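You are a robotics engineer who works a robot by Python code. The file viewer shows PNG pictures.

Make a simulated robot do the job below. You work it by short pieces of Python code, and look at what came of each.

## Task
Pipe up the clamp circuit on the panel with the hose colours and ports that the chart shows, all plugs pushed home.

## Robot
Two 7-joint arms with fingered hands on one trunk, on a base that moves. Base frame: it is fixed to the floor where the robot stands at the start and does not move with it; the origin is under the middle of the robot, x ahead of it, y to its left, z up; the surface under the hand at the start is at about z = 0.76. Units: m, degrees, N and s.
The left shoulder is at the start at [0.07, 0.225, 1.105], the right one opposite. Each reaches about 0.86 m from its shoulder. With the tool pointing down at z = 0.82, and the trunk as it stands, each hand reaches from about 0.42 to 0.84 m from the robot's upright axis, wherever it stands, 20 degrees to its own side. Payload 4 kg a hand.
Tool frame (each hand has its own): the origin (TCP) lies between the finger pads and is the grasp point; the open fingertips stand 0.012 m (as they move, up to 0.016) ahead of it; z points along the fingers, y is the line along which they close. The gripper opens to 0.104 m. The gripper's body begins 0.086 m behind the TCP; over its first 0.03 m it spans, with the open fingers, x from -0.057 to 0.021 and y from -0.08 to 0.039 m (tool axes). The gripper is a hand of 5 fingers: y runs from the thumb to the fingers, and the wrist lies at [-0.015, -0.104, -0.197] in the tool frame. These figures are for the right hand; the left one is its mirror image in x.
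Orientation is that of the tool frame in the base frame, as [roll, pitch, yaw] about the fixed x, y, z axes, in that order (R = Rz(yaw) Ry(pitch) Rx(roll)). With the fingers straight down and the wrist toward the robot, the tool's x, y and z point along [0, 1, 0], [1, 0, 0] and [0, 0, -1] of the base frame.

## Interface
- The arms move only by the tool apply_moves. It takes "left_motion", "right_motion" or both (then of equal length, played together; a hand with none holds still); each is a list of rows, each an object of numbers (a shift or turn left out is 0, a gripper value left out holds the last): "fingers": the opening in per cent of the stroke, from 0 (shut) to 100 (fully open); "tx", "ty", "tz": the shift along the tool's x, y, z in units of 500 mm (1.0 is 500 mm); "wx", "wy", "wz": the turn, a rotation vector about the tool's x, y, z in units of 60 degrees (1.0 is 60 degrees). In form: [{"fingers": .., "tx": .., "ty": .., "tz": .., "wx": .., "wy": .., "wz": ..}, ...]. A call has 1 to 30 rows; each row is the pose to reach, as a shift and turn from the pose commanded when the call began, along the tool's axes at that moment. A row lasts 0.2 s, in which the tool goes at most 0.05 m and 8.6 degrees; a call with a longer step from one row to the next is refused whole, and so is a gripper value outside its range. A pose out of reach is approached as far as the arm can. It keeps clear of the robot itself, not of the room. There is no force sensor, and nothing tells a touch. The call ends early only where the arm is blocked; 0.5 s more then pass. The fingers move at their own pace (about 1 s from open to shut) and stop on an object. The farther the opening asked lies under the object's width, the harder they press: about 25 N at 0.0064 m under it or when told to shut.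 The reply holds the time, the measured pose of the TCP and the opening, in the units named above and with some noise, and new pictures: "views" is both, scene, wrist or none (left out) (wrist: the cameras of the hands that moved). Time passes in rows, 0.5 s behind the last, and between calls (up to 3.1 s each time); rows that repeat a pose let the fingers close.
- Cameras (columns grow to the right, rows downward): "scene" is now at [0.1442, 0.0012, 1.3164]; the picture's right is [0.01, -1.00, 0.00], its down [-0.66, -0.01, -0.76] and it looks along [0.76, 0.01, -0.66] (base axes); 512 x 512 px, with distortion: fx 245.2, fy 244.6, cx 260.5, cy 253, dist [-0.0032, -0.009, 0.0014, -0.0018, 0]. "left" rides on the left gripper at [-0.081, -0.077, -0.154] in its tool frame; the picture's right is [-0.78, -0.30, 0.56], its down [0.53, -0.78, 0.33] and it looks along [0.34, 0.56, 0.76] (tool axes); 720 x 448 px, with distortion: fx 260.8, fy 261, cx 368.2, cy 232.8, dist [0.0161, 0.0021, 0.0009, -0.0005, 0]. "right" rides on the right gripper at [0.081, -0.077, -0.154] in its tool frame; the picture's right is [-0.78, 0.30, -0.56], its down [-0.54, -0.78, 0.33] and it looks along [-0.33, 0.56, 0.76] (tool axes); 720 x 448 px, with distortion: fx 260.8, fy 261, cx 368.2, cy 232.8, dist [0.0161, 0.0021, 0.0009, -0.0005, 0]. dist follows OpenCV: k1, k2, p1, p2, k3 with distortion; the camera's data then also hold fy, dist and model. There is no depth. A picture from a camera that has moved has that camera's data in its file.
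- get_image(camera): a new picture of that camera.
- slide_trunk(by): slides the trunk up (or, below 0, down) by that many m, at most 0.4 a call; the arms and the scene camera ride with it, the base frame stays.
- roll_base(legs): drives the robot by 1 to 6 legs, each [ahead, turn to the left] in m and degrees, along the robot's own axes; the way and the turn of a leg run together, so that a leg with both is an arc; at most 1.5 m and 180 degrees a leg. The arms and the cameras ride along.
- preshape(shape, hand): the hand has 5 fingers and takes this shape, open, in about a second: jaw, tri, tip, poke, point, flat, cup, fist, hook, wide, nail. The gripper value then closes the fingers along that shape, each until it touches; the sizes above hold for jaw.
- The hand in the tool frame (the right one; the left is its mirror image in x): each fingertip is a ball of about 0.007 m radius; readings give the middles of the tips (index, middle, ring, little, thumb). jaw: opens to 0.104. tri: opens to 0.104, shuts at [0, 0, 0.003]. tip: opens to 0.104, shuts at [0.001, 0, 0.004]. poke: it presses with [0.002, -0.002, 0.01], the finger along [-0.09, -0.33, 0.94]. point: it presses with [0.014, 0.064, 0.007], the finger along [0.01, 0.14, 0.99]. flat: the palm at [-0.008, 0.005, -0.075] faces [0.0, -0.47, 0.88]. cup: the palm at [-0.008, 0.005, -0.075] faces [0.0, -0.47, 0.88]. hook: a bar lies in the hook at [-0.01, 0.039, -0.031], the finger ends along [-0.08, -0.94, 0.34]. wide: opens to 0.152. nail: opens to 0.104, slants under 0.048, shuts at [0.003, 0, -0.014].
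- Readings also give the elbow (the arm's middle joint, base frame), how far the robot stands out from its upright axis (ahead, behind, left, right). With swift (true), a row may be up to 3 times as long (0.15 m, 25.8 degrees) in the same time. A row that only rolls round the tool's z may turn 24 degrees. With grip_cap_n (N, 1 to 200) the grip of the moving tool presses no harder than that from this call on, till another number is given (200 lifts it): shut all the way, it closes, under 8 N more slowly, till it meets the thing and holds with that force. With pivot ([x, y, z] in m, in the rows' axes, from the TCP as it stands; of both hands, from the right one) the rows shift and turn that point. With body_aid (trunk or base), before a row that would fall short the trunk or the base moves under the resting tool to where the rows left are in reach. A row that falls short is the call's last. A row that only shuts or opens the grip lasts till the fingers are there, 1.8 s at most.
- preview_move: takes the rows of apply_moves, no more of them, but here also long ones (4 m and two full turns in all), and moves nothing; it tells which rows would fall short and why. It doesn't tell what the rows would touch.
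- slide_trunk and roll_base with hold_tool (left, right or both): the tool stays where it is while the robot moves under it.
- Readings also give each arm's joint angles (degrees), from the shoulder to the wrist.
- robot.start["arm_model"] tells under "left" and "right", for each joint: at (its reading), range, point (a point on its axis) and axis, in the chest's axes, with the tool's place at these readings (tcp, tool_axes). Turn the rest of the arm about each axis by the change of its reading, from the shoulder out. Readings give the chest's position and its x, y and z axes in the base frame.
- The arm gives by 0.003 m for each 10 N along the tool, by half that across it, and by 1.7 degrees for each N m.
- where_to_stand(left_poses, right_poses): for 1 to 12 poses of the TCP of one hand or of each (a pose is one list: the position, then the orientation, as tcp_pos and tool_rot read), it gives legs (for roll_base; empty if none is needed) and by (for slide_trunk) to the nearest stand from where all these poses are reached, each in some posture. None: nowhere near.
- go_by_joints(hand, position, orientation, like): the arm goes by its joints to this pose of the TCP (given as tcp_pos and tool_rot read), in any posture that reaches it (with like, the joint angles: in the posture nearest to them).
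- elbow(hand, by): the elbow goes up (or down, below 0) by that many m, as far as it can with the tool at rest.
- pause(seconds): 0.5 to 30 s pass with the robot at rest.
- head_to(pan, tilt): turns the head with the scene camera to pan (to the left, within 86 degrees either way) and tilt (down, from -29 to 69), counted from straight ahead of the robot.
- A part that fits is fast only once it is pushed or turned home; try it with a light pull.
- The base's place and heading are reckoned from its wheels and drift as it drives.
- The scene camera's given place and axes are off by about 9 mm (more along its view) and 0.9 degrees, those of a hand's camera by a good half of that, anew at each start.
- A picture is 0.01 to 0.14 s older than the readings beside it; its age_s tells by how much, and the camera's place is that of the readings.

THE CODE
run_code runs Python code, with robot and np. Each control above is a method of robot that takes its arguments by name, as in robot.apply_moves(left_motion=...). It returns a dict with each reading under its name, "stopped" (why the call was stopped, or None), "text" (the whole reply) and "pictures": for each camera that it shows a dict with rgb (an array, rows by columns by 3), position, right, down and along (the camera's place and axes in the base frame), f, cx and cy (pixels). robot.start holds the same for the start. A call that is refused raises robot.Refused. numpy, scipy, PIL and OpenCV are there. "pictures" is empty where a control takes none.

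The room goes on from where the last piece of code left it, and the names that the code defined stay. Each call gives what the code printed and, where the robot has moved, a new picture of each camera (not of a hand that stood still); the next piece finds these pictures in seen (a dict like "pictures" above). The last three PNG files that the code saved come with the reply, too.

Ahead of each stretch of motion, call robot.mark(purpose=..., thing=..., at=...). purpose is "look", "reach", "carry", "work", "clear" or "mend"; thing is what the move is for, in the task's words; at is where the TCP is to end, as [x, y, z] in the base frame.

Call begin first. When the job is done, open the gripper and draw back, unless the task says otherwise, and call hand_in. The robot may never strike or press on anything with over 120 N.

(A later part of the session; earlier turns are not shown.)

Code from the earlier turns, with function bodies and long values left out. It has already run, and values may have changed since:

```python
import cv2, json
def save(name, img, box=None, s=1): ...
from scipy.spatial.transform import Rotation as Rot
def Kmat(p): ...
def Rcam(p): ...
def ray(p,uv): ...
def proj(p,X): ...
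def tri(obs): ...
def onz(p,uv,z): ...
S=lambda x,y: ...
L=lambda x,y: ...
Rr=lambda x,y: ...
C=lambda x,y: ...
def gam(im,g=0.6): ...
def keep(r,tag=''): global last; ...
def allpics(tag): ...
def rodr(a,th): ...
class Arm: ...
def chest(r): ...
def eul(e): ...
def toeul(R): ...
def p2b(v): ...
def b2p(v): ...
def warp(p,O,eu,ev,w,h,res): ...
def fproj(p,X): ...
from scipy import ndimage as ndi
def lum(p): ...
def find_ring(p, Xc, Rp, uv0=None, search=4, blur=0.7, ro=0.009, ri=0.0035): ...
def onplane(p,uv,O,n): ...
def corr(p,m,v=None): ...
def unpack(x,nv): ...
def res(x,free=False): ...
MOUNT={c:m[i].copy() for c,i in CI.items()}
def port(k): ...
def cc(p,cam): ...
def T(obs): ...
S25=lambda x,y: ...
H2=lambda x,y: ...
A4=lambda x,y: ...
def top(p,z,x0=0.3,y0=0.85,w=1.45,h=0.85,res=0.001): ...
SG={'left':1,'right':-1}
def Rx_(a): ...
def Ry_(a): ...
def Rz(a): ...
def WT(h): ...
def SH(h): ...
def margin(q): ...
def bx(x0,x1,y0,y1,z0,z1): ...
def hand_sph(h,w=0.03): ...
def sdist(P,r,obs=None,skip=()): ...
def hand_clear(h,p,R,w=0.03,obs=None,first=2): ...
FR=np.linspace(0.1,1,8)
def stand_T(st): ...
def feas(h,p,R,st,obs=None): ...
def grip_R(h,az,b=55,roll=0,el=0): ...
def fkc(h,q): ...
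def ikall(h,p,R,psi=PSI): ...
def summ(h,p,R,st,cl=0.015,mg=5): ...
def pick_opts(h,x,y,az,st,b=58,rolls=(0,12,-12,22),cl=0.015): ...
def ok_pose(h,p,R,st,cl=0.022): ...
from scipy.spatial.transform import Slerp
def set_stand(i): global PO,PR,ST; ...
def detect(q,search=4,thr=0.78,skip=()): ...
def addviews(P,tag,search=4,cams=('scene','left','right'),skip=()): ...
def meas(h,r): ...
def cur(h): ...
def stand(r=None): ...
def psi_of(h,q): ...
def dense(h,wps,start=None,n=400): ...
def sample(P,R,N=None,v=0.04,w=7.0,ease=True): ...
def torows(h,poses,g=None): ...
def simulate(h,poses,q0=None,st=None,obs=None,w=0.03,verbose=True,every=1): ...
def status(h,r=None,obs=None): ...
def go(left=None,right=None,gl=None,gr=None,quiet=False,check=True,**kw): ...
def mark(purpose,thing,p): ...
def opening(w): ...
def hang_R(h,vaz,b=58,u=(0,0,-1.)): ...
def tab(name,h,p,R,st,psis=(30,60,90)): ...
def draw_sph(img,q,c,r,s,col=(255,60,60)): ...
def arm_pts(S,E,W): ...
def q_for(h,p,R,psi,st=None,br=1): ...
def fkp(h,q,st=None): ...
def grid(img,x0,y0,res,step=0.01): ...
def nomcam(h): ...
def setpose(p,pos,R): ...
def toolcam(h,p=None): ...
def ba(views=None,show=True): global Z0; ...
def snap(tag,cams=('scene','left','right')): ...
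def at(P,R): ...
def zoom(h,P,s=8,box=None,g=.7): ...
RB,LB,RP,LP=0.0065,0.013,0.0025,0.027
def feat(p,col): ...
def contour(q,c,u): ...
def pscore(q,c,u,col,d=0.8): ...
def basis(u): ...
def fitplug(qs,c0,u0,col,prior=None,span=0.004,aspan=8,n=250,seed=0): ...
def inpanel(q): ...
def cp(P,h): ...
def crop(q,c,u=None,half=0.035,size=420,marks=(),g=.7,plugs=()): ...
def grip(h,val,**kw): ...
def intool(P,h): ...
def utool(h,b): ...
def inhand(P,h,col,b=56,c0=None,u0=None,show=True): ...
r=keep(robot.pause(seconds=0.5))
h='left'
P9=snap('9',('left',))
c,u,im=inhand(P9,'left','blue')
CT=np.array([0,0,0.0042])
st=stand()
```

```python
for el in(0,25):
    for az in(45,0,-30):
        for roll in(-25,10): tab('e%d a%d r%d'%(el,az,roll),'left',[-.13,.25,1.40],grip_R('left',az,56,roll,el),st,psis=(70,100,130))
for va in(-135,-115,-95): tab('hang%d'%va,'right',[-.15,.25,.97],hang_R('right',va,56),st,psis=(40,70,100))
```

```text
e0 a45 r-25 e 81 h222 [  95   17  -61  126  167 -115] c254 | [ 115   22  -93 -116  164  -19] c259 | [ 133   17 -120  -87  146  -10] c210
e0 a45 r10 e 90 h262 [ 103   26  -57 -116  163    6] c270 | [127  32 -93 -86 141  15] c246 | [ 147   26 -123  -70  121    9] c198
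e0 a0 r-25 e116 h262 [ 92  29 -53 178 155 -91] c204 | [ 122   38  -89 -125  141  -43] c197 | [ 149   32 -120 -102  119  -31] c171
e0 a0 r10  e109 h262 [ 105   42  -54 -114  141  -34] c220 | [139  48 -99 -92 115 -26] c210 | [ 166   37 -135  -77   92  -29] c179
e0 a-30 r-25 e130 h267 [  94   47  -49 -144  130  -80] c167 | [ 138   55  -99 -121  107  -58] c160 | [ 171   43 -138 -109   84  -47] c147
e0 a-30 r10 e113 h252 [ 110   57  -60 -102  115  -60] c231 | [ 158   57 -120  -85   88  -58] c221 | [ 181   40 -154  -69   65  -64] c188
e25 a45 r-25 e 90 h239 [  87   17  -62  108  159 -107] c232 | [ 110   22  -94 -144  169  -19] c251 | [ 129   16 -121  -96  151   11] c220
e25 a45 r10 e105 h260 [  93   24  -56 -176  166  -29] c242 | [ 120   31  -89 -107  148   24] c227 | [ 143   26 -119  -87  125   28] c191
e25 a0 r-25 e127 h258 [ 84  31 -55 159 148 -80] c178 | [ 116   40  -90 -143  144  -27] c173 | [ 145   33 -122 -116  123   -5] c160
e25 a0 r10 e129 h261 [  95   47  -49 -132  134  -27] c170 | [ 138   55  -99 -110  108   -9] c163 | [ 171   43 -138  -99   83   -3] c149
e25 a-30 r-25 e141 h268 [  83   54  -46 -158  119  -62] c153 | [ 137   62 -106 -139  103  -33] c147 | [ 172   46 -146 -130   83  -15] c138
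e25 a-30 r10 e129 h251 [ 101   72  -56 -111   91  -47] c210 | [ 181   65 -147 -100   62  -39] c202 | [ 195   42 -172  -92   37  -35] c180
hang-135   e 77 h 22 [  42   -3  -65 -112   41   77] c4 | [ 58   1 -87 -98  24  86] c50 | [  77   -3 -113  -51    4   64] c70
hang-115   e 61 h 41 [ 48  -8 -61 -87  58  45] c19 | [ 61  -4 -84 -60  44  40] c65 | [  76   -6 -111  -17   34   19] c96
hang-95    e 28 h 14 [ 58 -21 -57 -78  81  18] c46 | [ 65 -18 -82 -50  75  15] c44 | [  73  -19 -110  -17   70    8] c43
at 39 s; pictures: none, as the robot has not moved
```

```python
def G(h,p,az,roll=0,el=0,b=56): return at(p,grip_R(h,az,b,roll,el))
wl=[G('left',[-.375,.305,.85],178,0,8),G('left',[-.335,.33,1.04],165,18,28),G('left',[-.26,.33,1.19],120,38,22),G('left',[-.17,.30,1.29],50,38,20),G('left',[-.12,.26,1.41],-15,22,20)]
pl=sample(*dense('left',wl));print(len(pl));simulate('left',pl,every=2)
def pv(h,poses):
    k=max(1,int(np.ceil(len(poses)/30)));P=poses[k-1::k]
    if (len(poses)%k): P=P+[poses[-1]]
    print(robot.preview_move(**{h+'_motion':torows(h,P[-30:])})['text'].split('\n'+h+' fingertips')[0])
pv('left',pl)
```

```text
36
0 [-0.376  0.298  0.785] q [ 14.  56. -50.  81. -76.  81. 103.] psi 92 mg 34 arm 158 hand 28 table step 2
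2 [-0.372  0.305  0.852] q [ 19.  61. -51.  86. -71.  89. 111.] psi 92 mg 26 arm 200 hand 78 chart step 5
4 [-0.361  0.315  0.93 ] q [ 26.  61. -48.  93. -73. 105. 125.] psi 84 mg 10 arm 185 hand 78 chart step 8
6 [-0.342  0.326  1.006] q [ 44.  61. -61.  95. -67. 116. 136.] psi 84 mg -1 arm 191 hand 76 chart step 9
8 [-0.324  0.328  1.065] q [ 70.  60. -86.  97. -61. 120. 138.] psi 92 mg -5 arm 170 hand 81 chart step 12
10 [-0.306  0.328  1.108] q [  92.   55. -105.  103.  -60.  119.  133.] psi 100 mg -4 arm 161 hand 94 chart step 10
12 [-0.289  0.327  1.144] q [ 111.   48. -124.  107.  -59.  115.  124.] psi 112 mg -0 arm 179 hand 116 chart step 11
14 [-0.271  0.327  1.175] q [ 126.   39. -136.  112.  -60.  110.  115.] psi 124 mg 5 arm 212 hand 138 chart step 5
16 [-0.253  0.326  1.202] q [ 132.   35. -137.  117.  -65.  108.  107.] psi 128 mg 7 arm 245 hand 159 chart step 4
18 [-0.235  0.322  1.223] q [ 139.   33. -139.  122.  -69.  105.   96.] psi 132 mg 8 arm 220 hand 180 chart step 6
20 [-0.217  0.317  1.242] q [ 144.   33. -138.  126.  -75.  104.   86.] psi 132 mg 9 arm 201 hand 198 chart step 5
22 [-0.199  0.31   1.259] q [ 146.   38. -135.  130.  -83.  104.   74.] psi 128 mg 11 arm 187 hand 216 chart step 6
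24 [-0.183  0.303  1.278] q [ 150.   43. -133.  133.  -90.  102.   61.] psi 124 mg 13 arm 175 hand 237 chart step 7
26 [-0.169  0.296  1.3  ] q [ 152.   51. -128.  135.  -96.  101.   44.] psi 116 mg 14 arm 169 hand 240 panel step 9
28 [-0.156  0.289  1.326] q [ 152.   58. -123.  135. -101.  100.   26.] psi 108 mg 15 arm 170 hand 242 panel step 10
30 [-0.144  0.281  1.353] q [ 151.   63. -118.  133. -103.   96.    6.] psi 100 mg 19 arm 179 hand 241 panel step 10
32 [-0.133  0.272  1.381] q [ 150.   67. -111.  128. -101.   92.  -14.] psi 92 mg 20 arm 195 hand 246 panel step 10
34 [-0.124  0.264  1.407] q [ 151.   67. -110.  122.  -97.   86.  -30.] psi 88 mg 19 arm 214 hand 254 panel step 7
35 [-0.123  0.262  1.412] q [ 153.   67. -112.  121.  -95.   84.  -34.] psi 88 mg 17 arm 217 hand 257 panel step 3
left hand would fall short: row 17 (row 17: joint 3, 6 at its end (1 is at the shoulder); short by 0.025 m and 249.0 degrees; another posture of the arm reaches the last pose; with body_aid the robot looks for a place from which the rows are in reach)
at 39 s; pictures: scene, left
```

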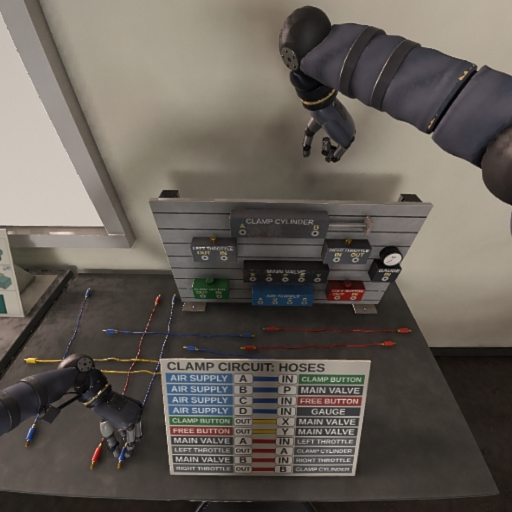

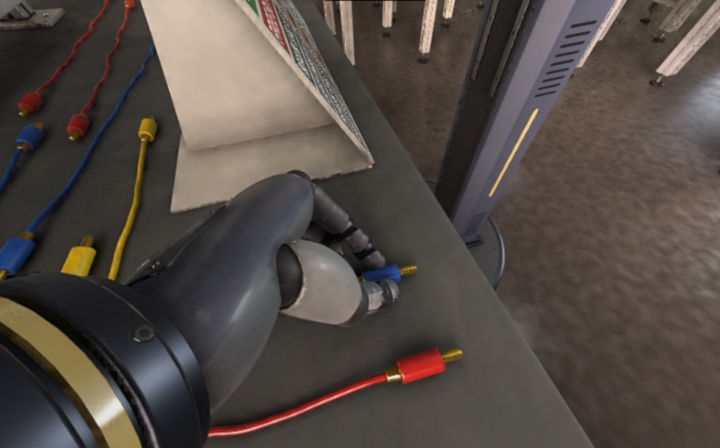

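```python
def torows(h,poses,g=None):
    p0,R0=cur(h);rows=[];wp=np.zeros(3)
    for i,(p,R) in enumerate(poses):
        t=R0.T@(p-p0)/0.5;w=Rot.from_matrix(R0.T@R).as_rotvec();n=np.linalg.norm(w)
        if n>1.5:
            w2=w*(1-2*np.pi/n)
            if np.linalg.norm(w2-wp)<np.linalg.norm(w-wp): w=w2
        wp=w;w=w/np.radians(60)
        d=dict(tx=t[0],ty=t[1],tz=t[2],wx=w[0],wy=w[1],wz=w[2]);d={k:round(float(v),6) for k,v in d.items()}
        if g is not None and g[i] is not None: d['fingers']=round(float(g[i]),2)
        rows.append(d)
    return rows
def descr(h,R,b=56):
    M=R@grip_R(h,0,b,0).T;a=Rot.from_matrix(M).as_euler('ZYX',degrees=True);return 'az %.0f el %.0f roll %.0f'%(a[0],-a[1],-SG[h]*a[2])
qa=np.array(last['left_joint angles']);qb=q_for('left',*G('left',[-.12,.26,1.41],-15,22,20),92);print(qb.round(0))
for f in np.linspace(0,1,9):
    p,R,E,W=fkp('left',qa+f*(qb-qa));print(p.round(3),descr('left',R),'%.0f'%(hand_clear('left',p,R)[0]*1000))
```

```text
[ 160.   66. -121.  121.  -93.   81.  -34.]
[-0.375  0.296  0.772] az 179 el 0 roll 0 15
[-0.266  0.289  0.825] az 158 el -23 roll -1 70
[-0.173  0.281  0.9  ] az 129 el -40 roll 12 86
[-0.105  0.273  0.991] az 90 el -45 roll 36 113
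[-0.064  0.266  1.09 ] az 57 el -34 roll 55 91
[-0.05   0.26   1.187] az 35 el -18 roll 59 85
[-0.058  0.257  1.276] az 18 el -1 roll 53 121
[-0.085  0.258  1.352] az 2 el 13 roll 40 184
[-0.123  0.262  1.412] az -15 el 20 roll 22 257
at 39 s; pictures: none, as the robot has not moved
```

```python
wl=[G('left',[-.37,.305,.86],178,0,0),G('left',[-.33,.315,1.02],160,22,-12),G('left',[-.26,.315,1.17],105,55,-15),G('left',[-.18,.29,1.29],40,52,0),G('left',[-.12,.26,1.41],-15,22,20)]
pl=sample(*dense('left',wl),v=0.04,w=7.8);print(len(pl));simulate('left',pl,every=4);pv('left',pl)
hang0=np.array([-.135,.265,.97])
Rh=hang_R('right',-120,56);v_=np.array([np.cos(np.radians(-120)),np.sin(np.radians(-120)),0])
pre=at(hang0+0.10*v_+[0,0,.13],Rh)
Rmid=Slerp([0,1],Rot.from_matrix([cur('right')[1],Rh]))(0.5).as_matrix()
pr=sample(*dense('right',[(np.array([-.1,-.05,1.22]),Rmid),pre]));print(len(pr),pre[0]);simulate('right',pr,every=4);pv('right',pr)
```

```text
33
0 [-0.376  0.298  0.784] q [ 13.  57. -49.  82. -77.  80. 103.] psi 92 mg 35 arm 160 hand 28 table step 3
4 [-0.356  0.309  0.926] q [ 21.  73. -47. 108. -75.  85. 118.] psi 92 mg 30 arm 194 hand 76 chart step 8
8 [-0.317  0.313  1.057] q [ 38.  71. -38. 127. -84. 107. 130.] psi 76 mg 8 arm 237 hand 86 chart step 6
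12 [-0.282  0.313  1.136] q [ 68.  68. -54. 136. -87. 116. 120.] psi 76 mg -1 arm 222 hand 130 chart step 5
16 [-0.246  0.311  1.2  ] q [ 90.  69. -67. 140. -89. 115.  96.] psi 80 mg -0 arm 190 hand 177 chart step 8
20 [-0.21   0.3    1.252] q [103.  71. -71. 137. -89. 112.  61.] psi 80 mg 3 arm 191 hand 223 chart step 9
24 [-0.176  0.288  1.306] q [118.  72. -81. 132. -90. 106.  24.] psi 80 mg 9 arm 204 hand 250 panel step 8
28 [-0.145  0.274  1.365] q [127.  70. -85. 127. -97. 100.  -8.] psi 80 mg 15 arm 207 hand 243 panel step 8
32 [-0.123  0.262  1.412] q [135.  69. -91. 121. -99.  91. -35.] psi 80 mg 24 arm 220 hand 257 panel step 3
every row is in reach
21 [-0.1867  0.1754  1.1023]
0 [ 0.053 -0.142  1.307] q [ 115.   11.  -97.   58. -100.  106.  -38.] psi 104 mg 9 arm 235 hand 100 panel step 5
4 [-0.018 -0.117  1.275] q [ 119.   14. -105.   66.  -72.  105.  -14.] psi 112 mg 10 arm 235 hand 92 cyl step 6
8 [-0.081 -0.07   1.236] q [ 118.   18. -107.   76.  -51.   95.    9.] psi 112 mg 20 arm 247 hand 100 cyl step 5
12 [-0.128 -0.008  1.192] q [ 115.   22. -109.   87.  -37.   74.   26.] psi 112 mg 38 arm 206 hand 105 cyl step 6
16 [-0.166  0.087  1.143] q [ 107.   20. -111.   96.  -27.   44.   37.] psi 112 mg 36 arm 159 hand 116 cyl step 8
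20 [-0.187  0.175  1.102] q [  99.   11. -114.   98.   -9.   18.   29.] psi 112 mg 33 arm 151 hand 84 chart step 5
every row is in reach
at 39 s; pictures: scene
```

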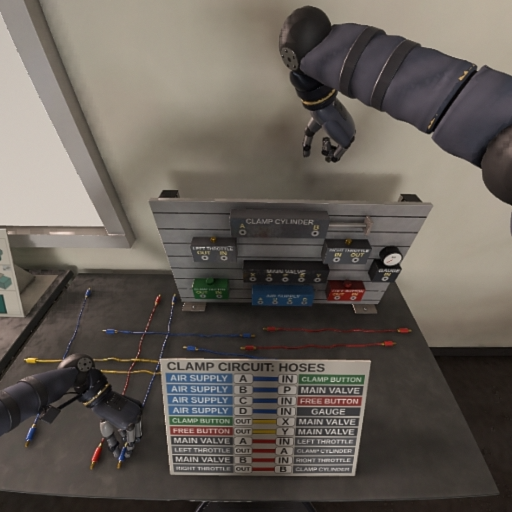

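```python
mark('carry','blue hose for air supply A to clamp button IN',wl[-1][0])
go(left=sample(*dense('left',wl[:3]),v=0.035,w=7.5))
P10=snap('10');c,u,im=inhand(P10,'left','blue');save('a.png',np.hstack([im,cv2.resize(gam(P10['scene']['rgb'],.7)[230:440,40:250],None,fx=2,fy=2,interpolation=cv2.INTER_CUBIC)]))
```

```text
left at [-0.2623  0.3126  1.1725] err [-0.3  0.2 -0.1] [ 0.  -0.1  0. ] q [ 86.  69. -68. 140. -90. 114. 110.] psi 81 arm 312 chart w 0.0002 z 1.304 t 42.5
left in hand c [ 2.7 -0.3  3.7] b 64.2 yaw -0.3 tip px [411.2 263.9] centre px [376.1 276. ] [np.float64(5.0)]
at 43 s; pictures: scene, left, a.png
```

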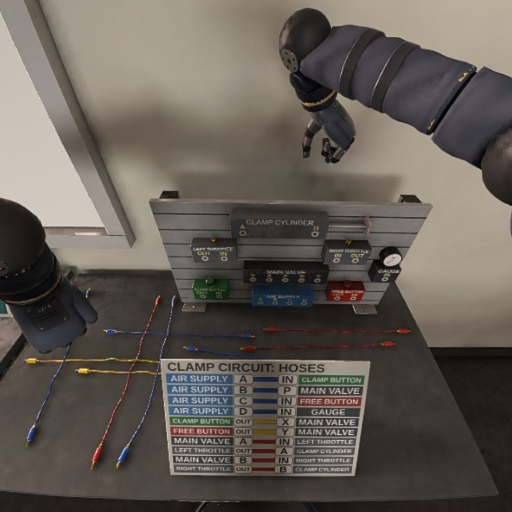

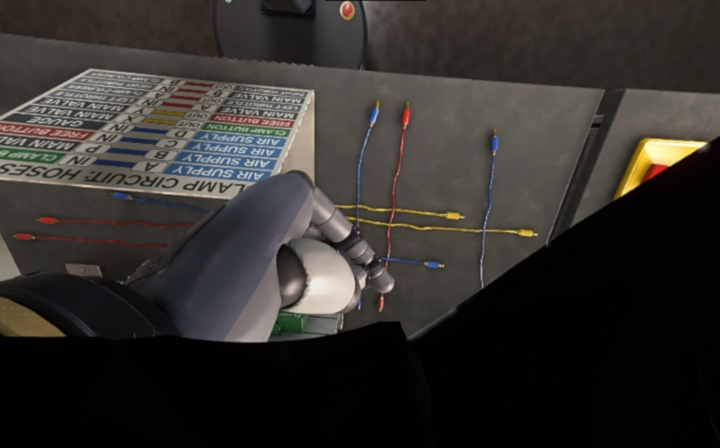

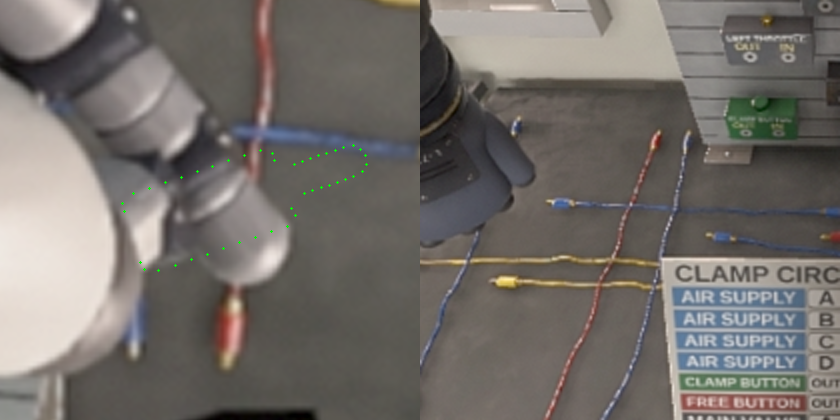

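```python
print(last['left_fingertips'])
def flat(c,u,z=.766): return ((c[2]-z)/3e-4)**2+(u[2]/.02)**2
def lying(P,cams,c0,az,col,span=.008,aspan=20,n=500):
    qs=[cp(P,h) for h in cams];c,u,s=fitplug(qs,[c0[0],c0[1],.766],[np.cos(np.radians(az)),np.sin(np.radians(az)),0],col,prior=flat,span=span,aspan=aspan,n=n)
    az=np.degrees(np.arctan2(u[1],u[0]));print('plug',c.round(4),'az %.1f'%az,[float(x) for x in s]);return c,az,np.hstack([crop(q,c,u,size=300) for q in qs])
c,az,im=lying(P10,['left','scene'],[-.38,.30],175,'blue');save('a.png',im)
mark('mend','blue hose plug that slipped',c)
r=keep(robot.preshape(shape='nail',hand='left'));print(r['left_grip_width'],r['left_fingertips'])
```

```text
[[-0.0039, -0.009, -0.0018], [0.0093, -0.001, -0.0564], [0.0243, -0.0034, -0.0647], [0.0366, -0.0051, -0.0702], [0.006, 0.0069, -0.003]]
plug [-0.3815  0.2965  0.766 ] az 165.5 [67.0, 64.0]
0.0938 [[0.0014, 0.0546, 0.0043], [0.0084, -0.0033, -0.0489], [0.0254, -0.0068, -0.0556], [0.0366, -0.0076, -0.0638], [0.0016, -0.0546, 0.0032]]
at 43 s; pictures: scene, left, a.png
```

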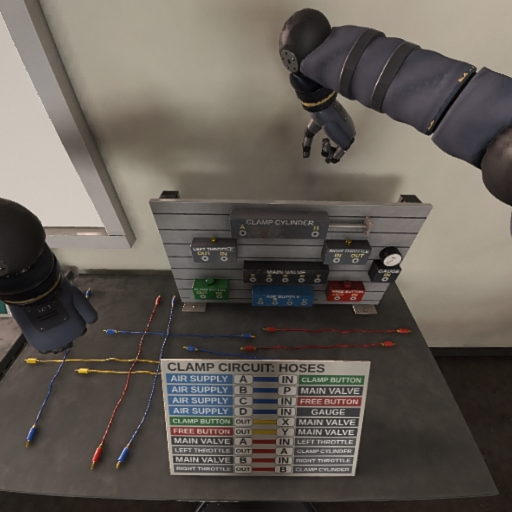

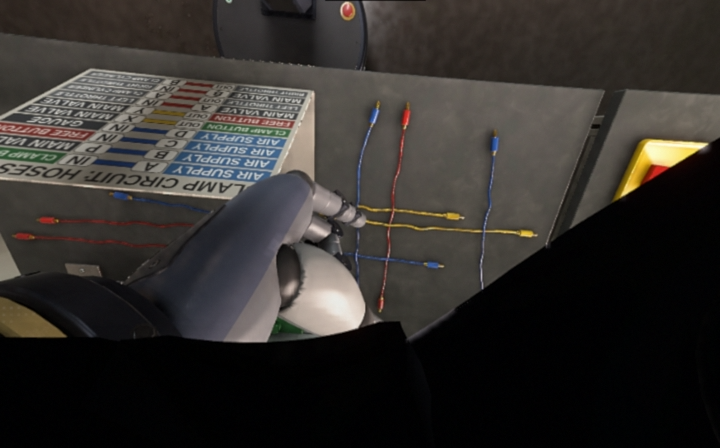

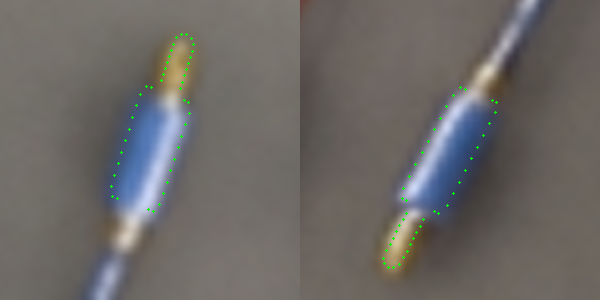

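```python
def uvec(az): return np.array([np.cos(np.radians(az)),np.sin(np.radians(az)),0])
CT=np.array([0,0,-0.008])
cpl=np.array([-.3795,.2965,.766]);azp=166
wl=[G('left',[-.32,.305,1.0],150,22,-12,b=60),G('left',cpl-0.035*uvec(azp)+[0,0,.05],azp,0,0,b=65)]
pl=sample(*dense('left',wl));n=len(pl)
go(left=pl,gl=list(np.interp(np.arange(n),[0,n*.55],[90,opening(.024)])))
print(last['left_fingertips'])
P11=snap('11');c,az,im=lying(P11,['left'],cpl,azp,'blue',span=.004,aspan=8,n=200)
save('a.png',np.hstack([zoom('left',P11,8,(330,235,440,335)),cv2.resize(gam(P11['scene']['rgb'],.6)[385:475,75:165],(800,800),interpolation=cv2.INTER_CUBIC)]))
```

```text
left at [-0.3488  0.2889  0.8087] err [-0.9  0.7 -0.6] [0.1 0.2 0.1] q [ 43.  62. -88.  89. -67.  68.  94.] psi 108 arm 169 chart w 0.0241 z 1.305 t 47.0
[[-0.0017, 0.0188, -0.0147], [0.0088, -0.0047, -0.0486], [0.0251, -0.0074, -0.0553], [0.0359, -0.008, -0.0616], [-0.0026, -0.0201, -0.0152]]
plug [-0.3803  0.2966  0.766 ] az 165.7 [80.0]
at 47 s; pictures: scene, left, a.png
```

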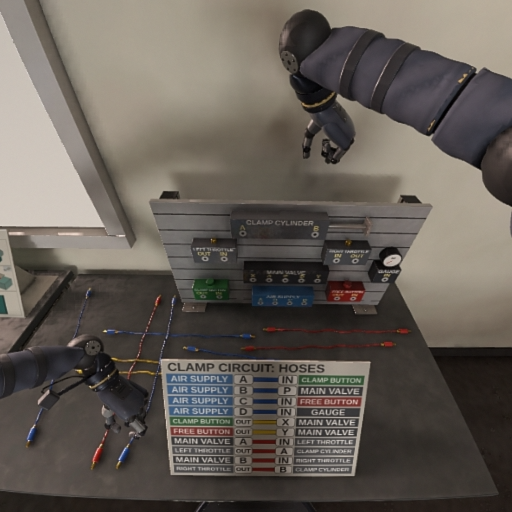

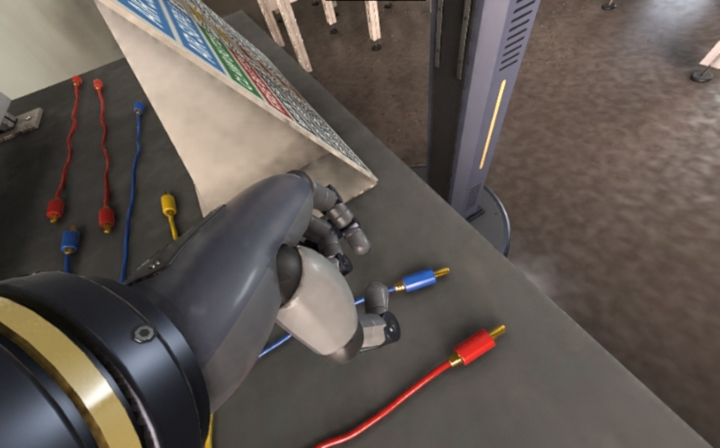

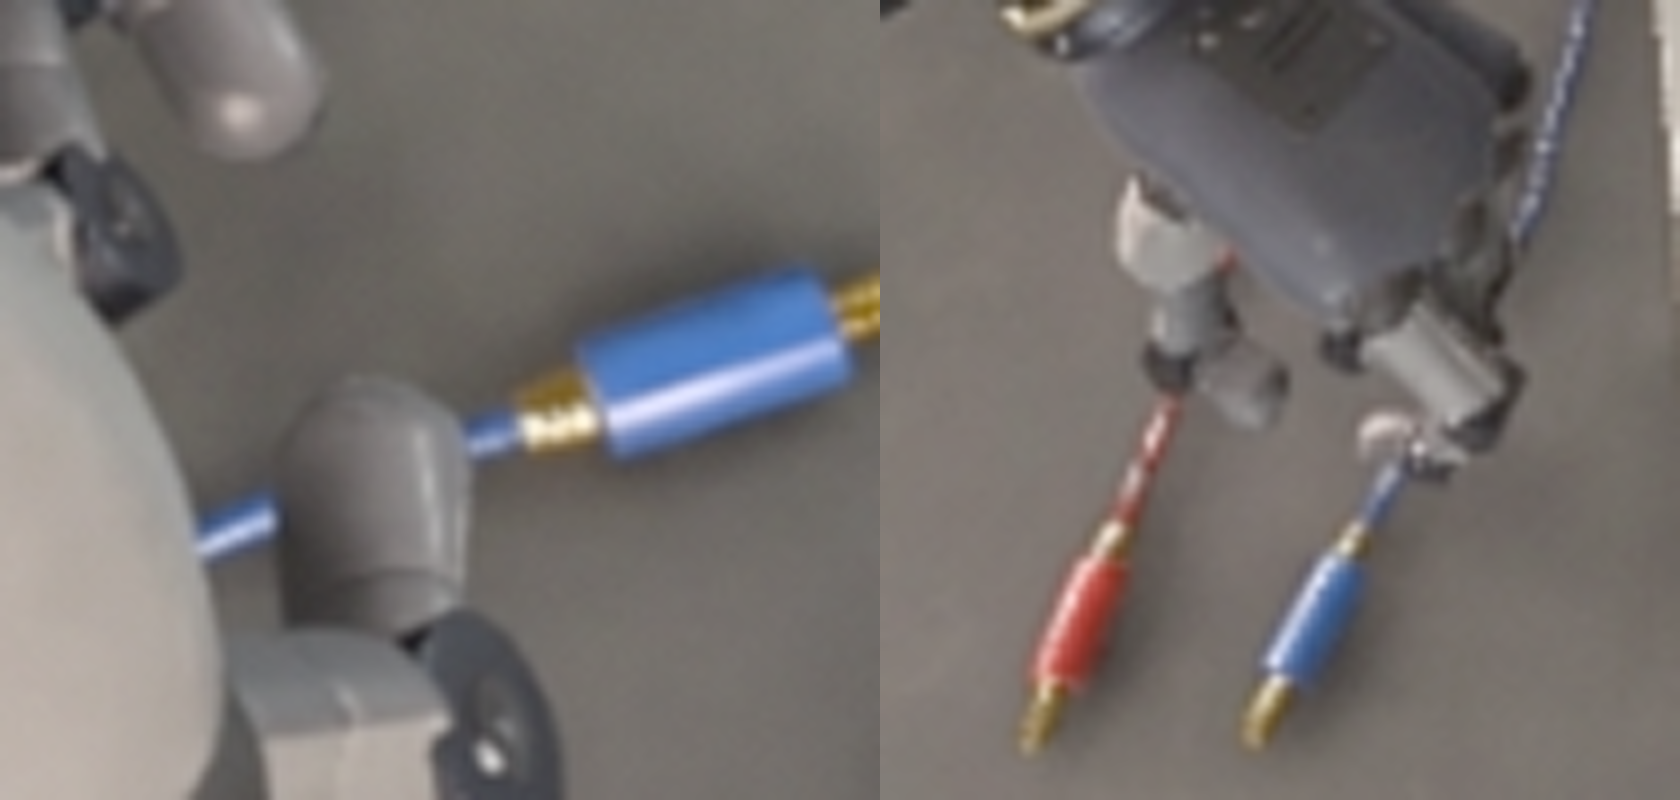

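```python
def ctn(h): return np.array([-SG[h]*0.0025,0,-0.0147])
def G(h,p,az,roll=0,el=0,b=65): R=grip_R(h,az,b,roll,el);return (np.asarray(p,float)-R@ctn(h),R)
gp=c-0.001*uvec(az);gp[2]=0.7652
wl=[G('left',gp-0.008*uvec(az)+[0,0,.02],az),G('left',gp,az)]
go(left=sample(*dense('left',wl),v=0.018));print(last['left_fingertips'])
P12=snap('12',('left',))
r=keep(robot.apply_moves(left_motion=[{'fingers':0}]*4,grip_cap_n=5));print(r['left_grip_width'],r['left_fingertips']);status('left')
P13=snap('13',('left',))
save('a.png',np.hstack([zoom('left',P12,7,(325,230,425,330)),zoom('left',P13,7,(325,230,425,330))]))
```

```text
left at [-0.3832  0.2974  0.7508] err [ 0.6 -1.   2.4] [ 0.  -0.1  0.3] q [ 37.  59. -89.  82. -67.  63.  88.] psi 113 arm 152 table w 0.0246 z 1.305 t 48.7
[[-0.0017, 0.0188, -0.0147], [0.0088, -0.0047, -0.0486], [0.0251, -0.0074, -0.0553], [0.0359, -0.008, -0.0616], [-0.0026, -0.0192, -0.0166]]
0.0113 [[-0.0042, 0.0092, -0.0159], [0.0092, -0.0033, -0.0506], [0.0249, -0.0064, -0.0584], [0.0364, -0.0073, -0.0643], [-0.0044, -0.0144, -0.0164]]
left at [-0.3832  0.2974  0.7508] err [ 1.  -1.4  0.8] [-0. -0.  0.] q [ 37.  59. -89.  82. -67.  63.  87.] psi 113 arm 150 table w 0.0113 z 1.305 t 50.0
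at 50 s; pictures: scene, left, a.png
```

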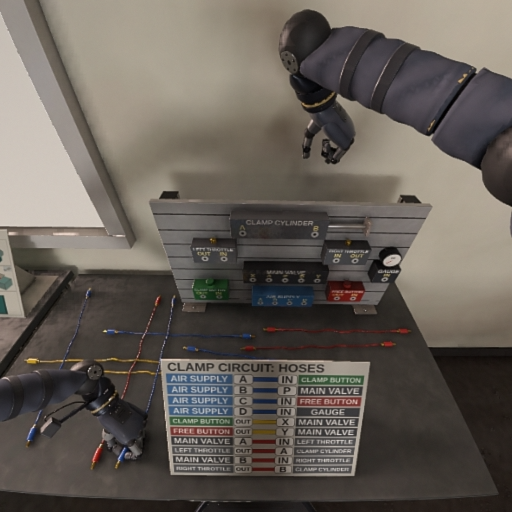

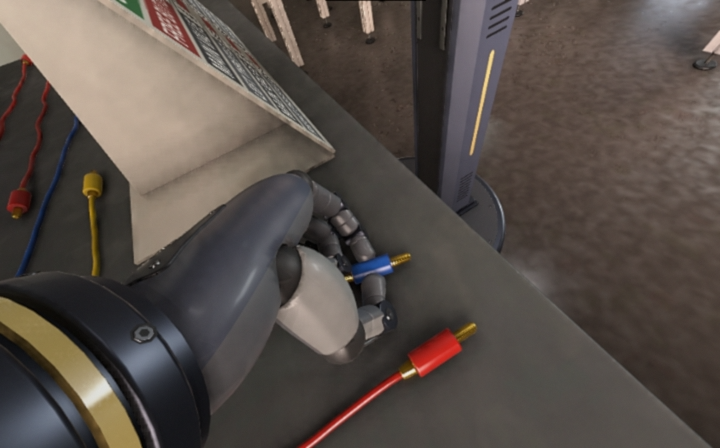

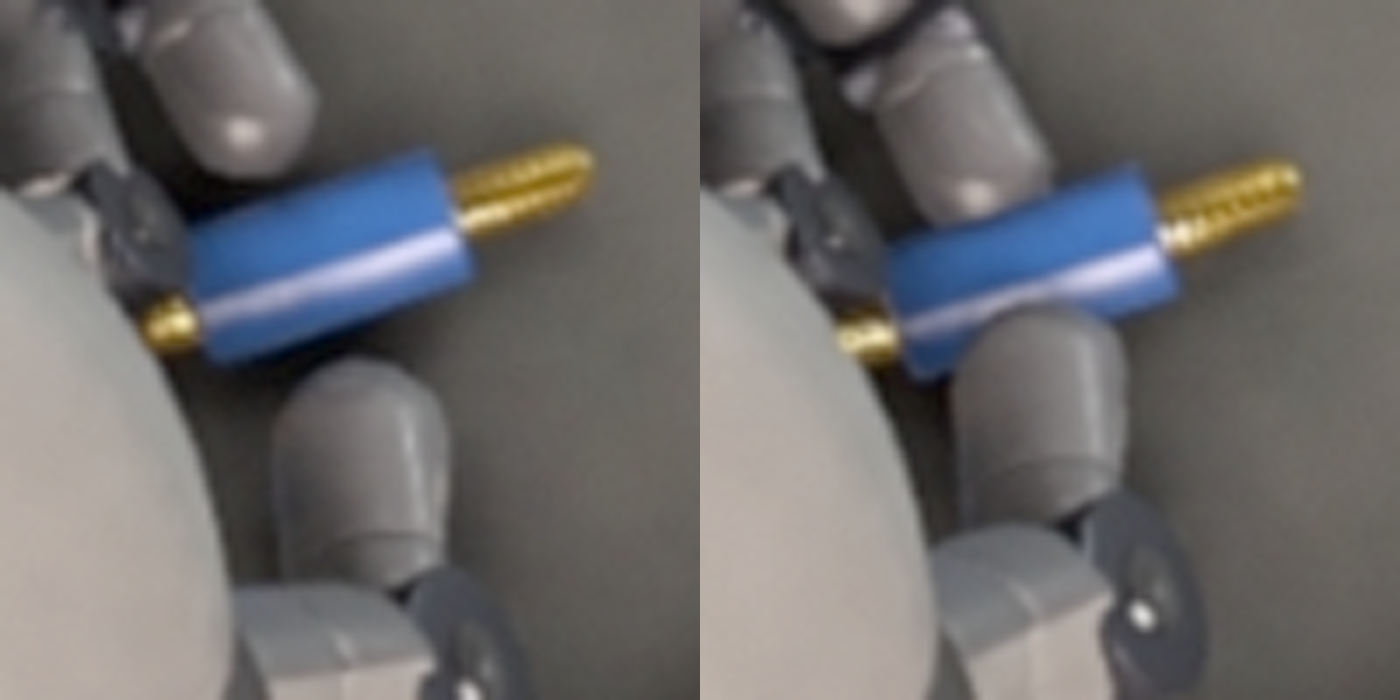

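```python
def inhand(P,h,col,b=65,c0=None,u0=None,show=True,ct=None):
    q=intool(P,h);u0=utool(h,b) if u0 is None else u0
    if ct is None: ft=np.array(last[h+'_fingertips']);ct=(ft[0]+ft[4])/2
    c0=ct+0.001*u0 if c0 is None else c0
    c,u,s=fitplug([q],c0,u0,col,prior=lambda c,u:((c[1]-ct[1])/1e-3)**2+(u[1]/.07)**2+(((c-ct)-u*((c-ct)@u))**2).sum()/.002**2,aspan=15)
    if show: print(h,'in hand c',(c*1000).round(1),'b %.1f yaw %.1f'%(np.degrees(np.arctan2(abs(u[0]),u[2])),np.degrees(np.arcsin(u[1]))),'tip px',fproj(q,c+LP*u)[0].round(1),'centre px',fproj(q,c)[0].round(1),float(s[0]))
    return c,u,crop(q,c,u)
_,_,im0=inhand(P13,'left','blue')
mark('carry','blue hose for air supply A to clamp button IN',[-.12,.26,1.41])
p0,R0=cur('left');go(left=[(p0+[0,0,z],R0) for z in(.004,.010,.018,.026,.036,.048,.06)]);print(last['left_fingertips'])
P14=snap('14');c,u,im=inhand(P14,'left','blue')
save('a.png',np.hstack([im0,im,cv2.resize(gam(P14['scene']['rgb'],.6)[385:475,75:165],(420,420),interpolation=cv2.INTER_CUBIC)]))
```

```text
left in hand c [ -5.   -2.7 -14.1] b 63.7 yaw -0.6 tip px [410.8 255.2] centre px [372.  268.3] 63.0
left at [-0.3832  0.2974  0.8108] err [-0. -0. -1.] [ 0.1 -0.   0.1] q [ 40.  67. -88.  94. -68.  65.  94.] psi 111 arm 175 chart w 0.0084 z 1.305 t 51.8
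[[-0.0029, 0.0108, -0.0131], [0.009, -0.0046, -0.0535], [0.025, -0.0059, -0.0623], [0.0355, -0.0067, -0.0667], [-0.0023, -0.013, -0.0148]]
left in hand c [ -3.6  -1.8 -11.4] b 63.3 yaw -1.4 tip px [410.5 256.7] centre px [372.2 269. ] 65.0
at 52 s; pictures: scene, left, a.png
```

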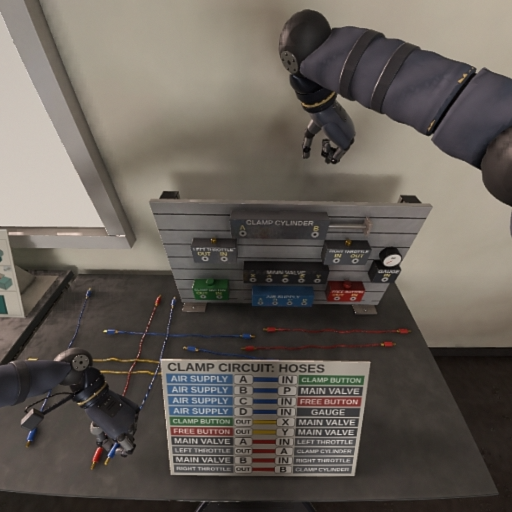

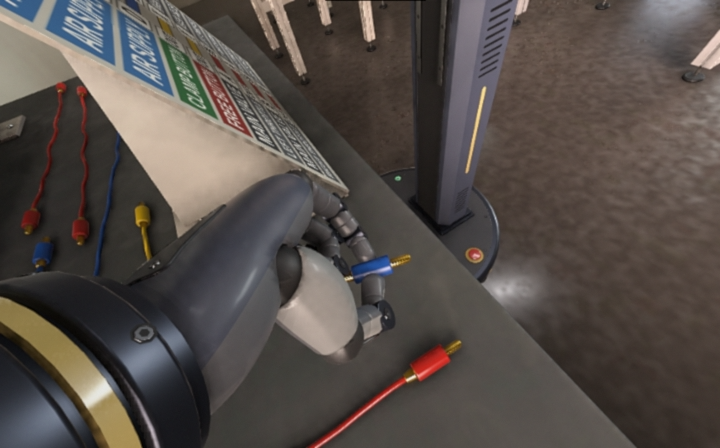

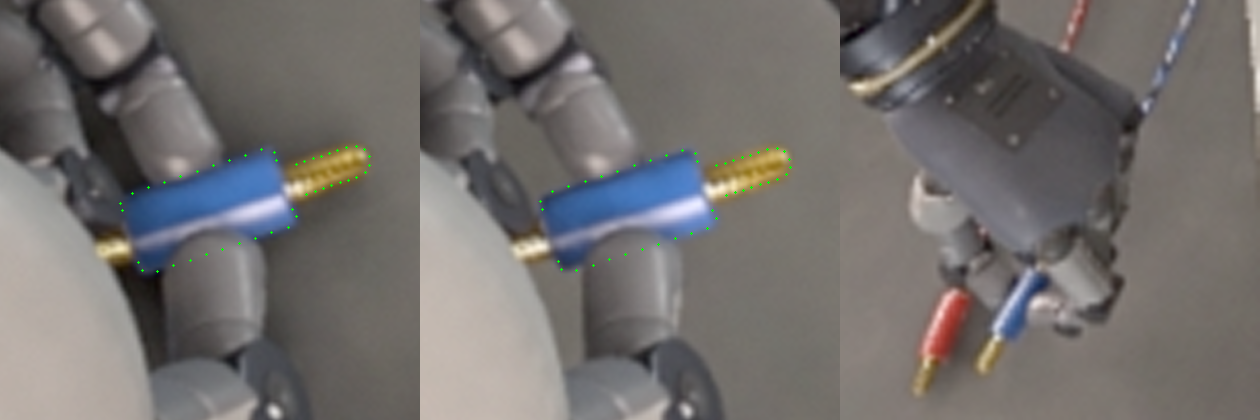

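```python
r=keep(robot.pause(seconds=2));print(r['left_grip_width'],r['left_fingertips'][0],r['left_fingertips'][4])
P15=snap('15',('left',));c,u,im=inhand(P15,'left','blue')
wl=[G('left',[-.36,.305,.92],166,5,-3),G('left',[-.31,.315,1.05],150,22,-12),G('left',[-.22,.31,1.17],95,50,-15),G('left',[-.15,.29,1.29],40,48,0),G('left',[-.12,.26,1.41],-15,22,20)]
pl=sample(*dense('left',wl),v=0.04,w=7.8);print(len(pl));simulate('left',pl,every=4);pv('left',pl)
```

```text
0.0086 [-0.004, 0.0105, -0.014] [-0.0045, -0.0139, -0.015]
left in hand c [ -4.6  -2.3 -12. ] b 65.2 yaw 1.5 tip px [410.8 254.2] centre px [373.  268.7] 59.0
31
0 [-0.381  0.299  0.824] q [ 44.  68. -91.  97. -68.  65.  95.] psi 112 mg 50 arm 175 hand 68 table step 4
4 [-0.344  0.313  0.961] q [ 60.  80. -85. 118. -76.  77. 111.] psi 100 mg 38 arm 205 hand 74 chart step 5
8 [-0.282  0.32   1.075] q [ 64.  76. -63. 127. -83.  98. 110.] psi 84 mg 17 arm 264 hand 99 chart step 8
12 [-0.227  0.315  1.136] q [ 75.  72. -64. 131. -90. 104.  91.] psi 80 mg 11 arm 251 hand 138 chart step 6
16 [-0.183  0.306  1.2  ] q [ 91.  70. -70. 129. -91. 105.  62.] psi 80 mg 10 arm 245 hand 190 chart step 8
20 [-0.147  0.289  1.262] q [105.  68. -77. 123. -90. 105.  29.] psi 80 mg 10 arm 254 hand 204 panel step 9
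24 [-0.127  0.273  1.324] q [115.  65. -80. 119. -93. 105.  -1.] psi 80 mg 10 arm 246 hand 209 panel step 7
28 [-0.114  0.257  1.383] q [125.  64. -83. 116. -96.  99. -32.] psi 80 mg 16 arm 238 hand 229 panel step 8
30 [-0.113  0.253  1.399] q [128.  64. -85. 115. -96.  96. -41.] psi 80 mg 19 arm 237 hand 239 panel step 3
every row is in reach
at 54 s; pictures: scene
```

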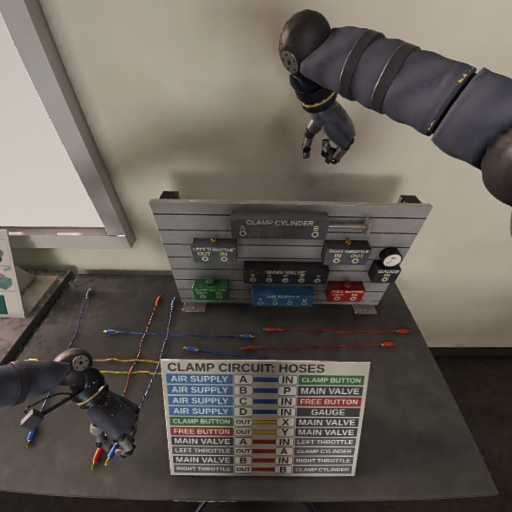

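```python
go(left=sample(*dense('left',wl[:2]),v=0.035));print(last['left_fingertips'])
P16=snap('16');c,u,im=inhand(P16,'left','blue',c0=c,u0=u)
save('a.png',np.hstack([im,cv2.resize(gam(P16['scene']['rgb'],.7)[230:440,20:230],None,fx=2,fy=2,interpolation=cv2.INTER_CUBIC)]))
```

```text
left at [-0.3082  0.3202  1.0361] err [-0.8  0.6 -0.3] [0.  0.2 0.3] q [ 63.  79. -72. 124. -80.  90. 115.] psi 90 arm 242 chart w 0.0084 z 1.305 t 56.1
[[-0.0027, 0.0098, -0.0142], [0.0087, -0.0041, -0.0531], [0.0256, -0.0061, -0.0612], [0.037, -0.0074, -0.066], [-0.0029, -0.0134, -0.0148]]
left in hand c [ -4.2  -2.4 -12.1] b 69.7 yaw 0.8 tip px [410.3 253.5] centre px [372.6 269.1] 55.0
at 56 s; pictures: scene, left, a.png
```

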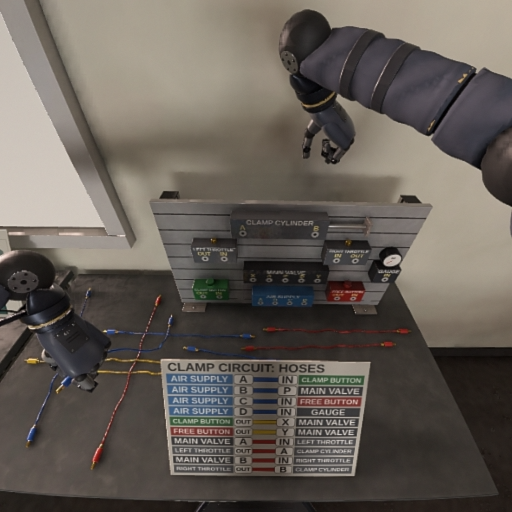

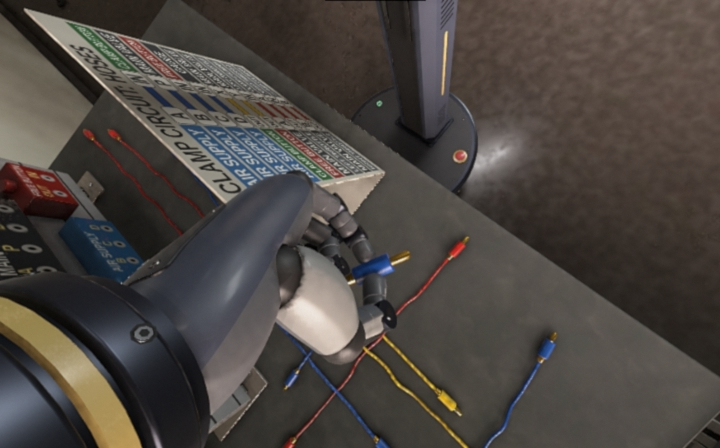

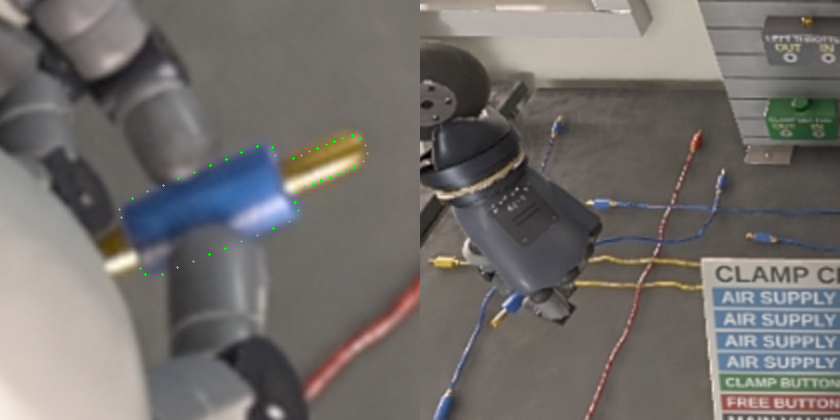

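```python
def armsep(pa,pb,qa=None,qb=None):
    Sa=hand_sph('left');Sb=hand_sph('right');A=Sa[:,:3]@pa[1].T+pa[0];B=Sb[:,:3]@pb[1].T+pb[0];ra,rb=Sa[:,3],Sb[:,3]
    if qa is not None:
        for h,q in(('left',qa),('right',qb)):
            _,_,E,W=fkp(h,q);P_=W+FR[:,None]*(E-W)
            if h=='left': A=np.vstack([A,P_]);ra=np.r_[ra,[.042]*8]
            else: B=np.vstack([B,P_]);rb=np.r_[rb,[.042]*8]
    return (np.linalg.norm(A[:,None]-B[None],axis=2)-ra[:,None]-rb[None]).min()
def both(wl,wr,**k):
    dl,dr=dense('left',wl),dense('right',wr);n=max(len(sample(*dl,**k)),len(sample(*dr,**k)));return sample(*dl,N=n,**k),sample(*dr,N=n,**k)
def check2(pl,pr,obs=None):
    a=simulate('left',pl,verbose=False,obs=obs);b=simulate('right',pr,verbose=False,obs=obs)
    for h,o in(('left',a),('right',b)): print(h,'n',len(o),'min mg %.0f arm %.0f hand %.0f minq6 %.0f'%(min(x[1] for x in o),1e3*min(x[2] for x in o),1e3*min(x[3] for x in o),min(abs(x[0][5]) for x in o)),'end q',o[-1][0].round(0))
    print('sep %.0f'%(1e3*min(armsep(x,y,u[0],v[0]) for x,y,u,v in zip(pl,pr,a,b))))
hang0=np.array([-.15,.265,.97]);va=-105
Rh=hang_R('right',va,60);pre=(hang0+0.12*uvec(va)+[0,0,.06],Rh)
Rmid=Slerp([0,1],Rot.from_matrix([cur('right')[1],Rh]))(0.55).as_matrix()
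pl,pr=both(wl[2:],[(np.array([-.11,-.04,1.19]),Rmid),pre],w=7.5);check2(pl,pr);pv('left',pl);pv('right',pr)
r=keep(robot.preshape(shape='tri',hand='right'));print(r['right_fingertips'])
n=len(pr);go(left=pl,right=pr,gr=list(np.interp(np.arange(n),[0,n*.6],[95,opening(.036)])));print(last['left_fingertips'],last['right_fingertips'])
P17=snap('17');c,u,im=inhand(P17,'left','blue',c0=c,u0=u)
save('a.png',np.hstack([im,zoom('right',P17,4.2)]))
```

```text
left n 25 min mg 13 arm 236 hand 86 minq6 92 end q [135.  64. -94. 115. -94.  93. -40.]
right n 25 min mg 9 arm 86 hand 28 minq6 40 end q [  89.   11. -118.   83.   -1.   40.    2.]
sep 264
every row is in reach
every row is in reach
[[0.0081, 0.0572, 0.0032], [-0.0098, 0.0534, 0.0059], [-0.0253, -0.0079, -0.0558], [-0.0361, -0.0076, -0.062], [-0.0002, -0.0588, 0.0016]]
left at [-0.1134  0.2527  1.3988] err [-0.   0.3 -0.4] [ 0.1 -0.   0.1] q [ 115.   62.  -69.  115. -100.  103.  -42.] psi 73 arm 346 chart w 0.0080 z 1.302 t 63.5
right at [-0.1811  0.1491  1.03  ] err [ 0.3 -1.9  0.6] [-0.  -0.2 -0.2] q [ 74.  16. -96.  84. -36.  45.  26.] psi 88 arm 99 cyl w 0.0341 z 1.302 t 63.5
[[-0.0027, 0.0098, -0.0142], [0.0078, -0.0043, -0.0545], [0.0256, -0.0061, -0.0612], [0.037, -0.0074, -0.066], [-0.0029, -0.0134, -0.0148]] [[0.0075, 0.0255, 0.0038], [-0.0089, 0.0255, 0.0035], [-0.0253, -0.0079, -0.0558], [-0.0361, -0.0076, -0.062], [0.0004, -0.0267, 0.0035]]
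left in hand c [ -5.5  -2.6 -11.5] b 111.8 yaw 0.3 tip px [398.6 245. ] centre px [374.7 268.7] 56.0
at 64 s; pictures: scene, right, left, a.png
```

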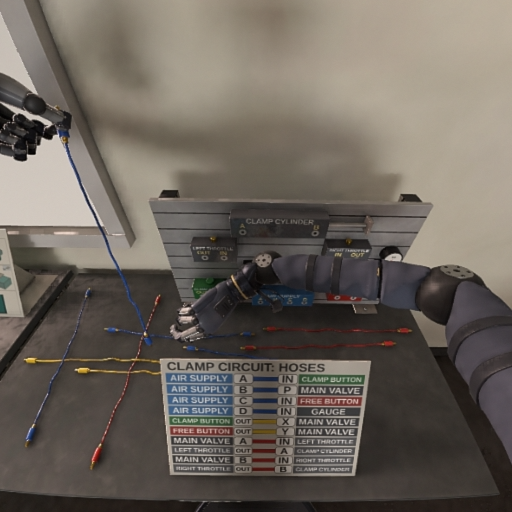

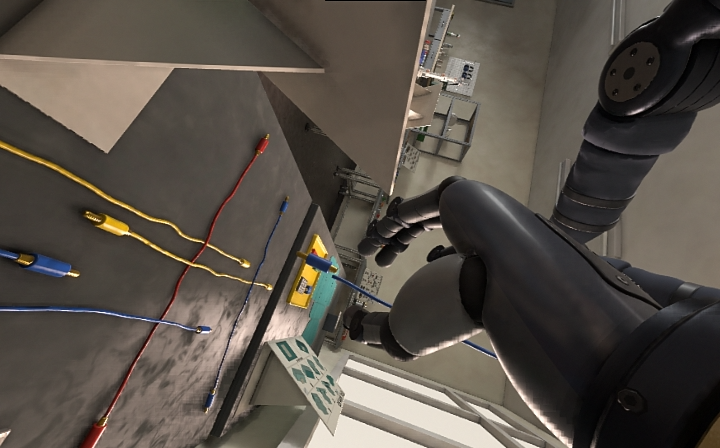

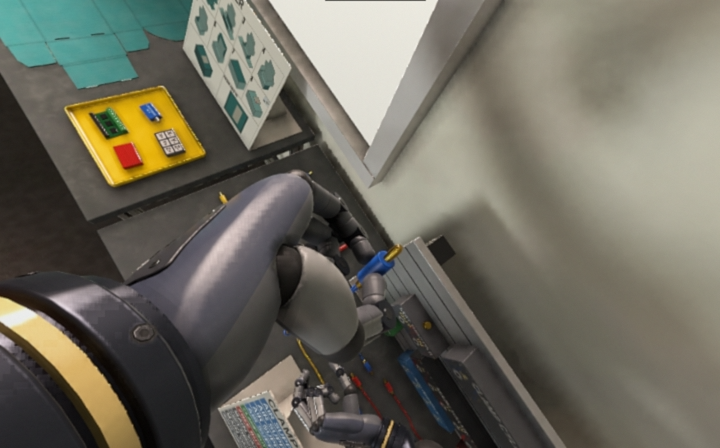

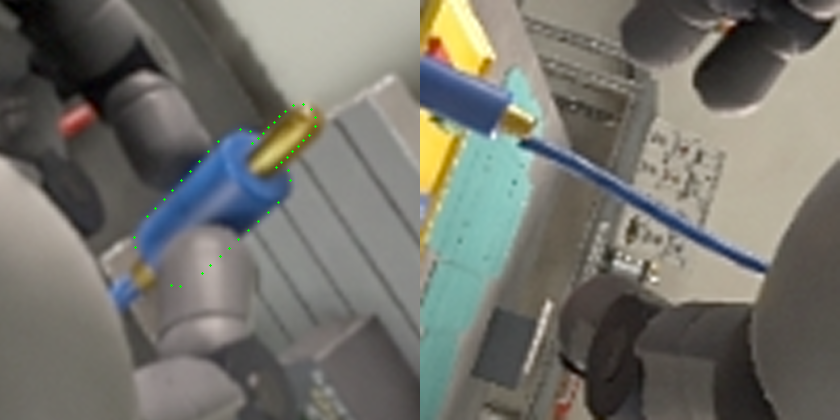

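```python
def blob(q,col,near,rad=40,thr=0.15):
    I=np.asarray(q['rgb'],np.float32)/255;F={'blue':I[...,2]-I[...,0],'red':I[...,0]-I[...,1],'yellow':np.minimum(I[...,0],I[...,1]*1.15)-I[...,2]}[col]
    M=ndi.binary_opening(F>thr,iterations=2);lab,n=ndi.label(M);best=None
    for i in range(1,n+1):
        yy,xx=np.nonzero(lab==i);c=np.array([xx.mean(),yy.mean()]);d=np.linalg.norm(c-near)
        if d<rad and(best is None or d<best[0]): best=(d,c)
    return None if best is None else best[1]
P18=snap('18');qr,qs=cp(P18,'right'),cp(P18,'scene')
b0=blob(qr,'blue',[318,262]);print(b0,blob(cp(P17,'right'),'blue',[318,262]))
X,e=tri([(qr,b0),(qs,(148,341.5))]);print(X,e)
c,u,s=fitplug([qr,qs],X,[0,0,-1],'blue',span=.005,aspan=20);print(c,u,s)
save('a.png',np.hstack([crop(qr,c,u,half=.05),crop(qs,c,u,half=.05)]))
for i in range(3):
    r=keep(robot.pause(seconds=0.5));p=robot.get_image(camera='right')['pictures']['right'];print(r['time'],blob(p,'blue',b0))
```

```text
[324.6525 289.1292] [321.8392 288.4185]
[-0.1877  0.2396  0.9777] [0.0176, 0.0176]
[-0.1935  0.2338  0.9819] [ 0.1043 -0.0781 -0.9915] [np.float64(33.0), np.float64(19.0)]
70.0 [321.8583 298.275 ]
70.7 [324.6221 289.3065]
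71.3 [321.5497 299.455 ]
at 71 s; pictures: scene, a.png
```

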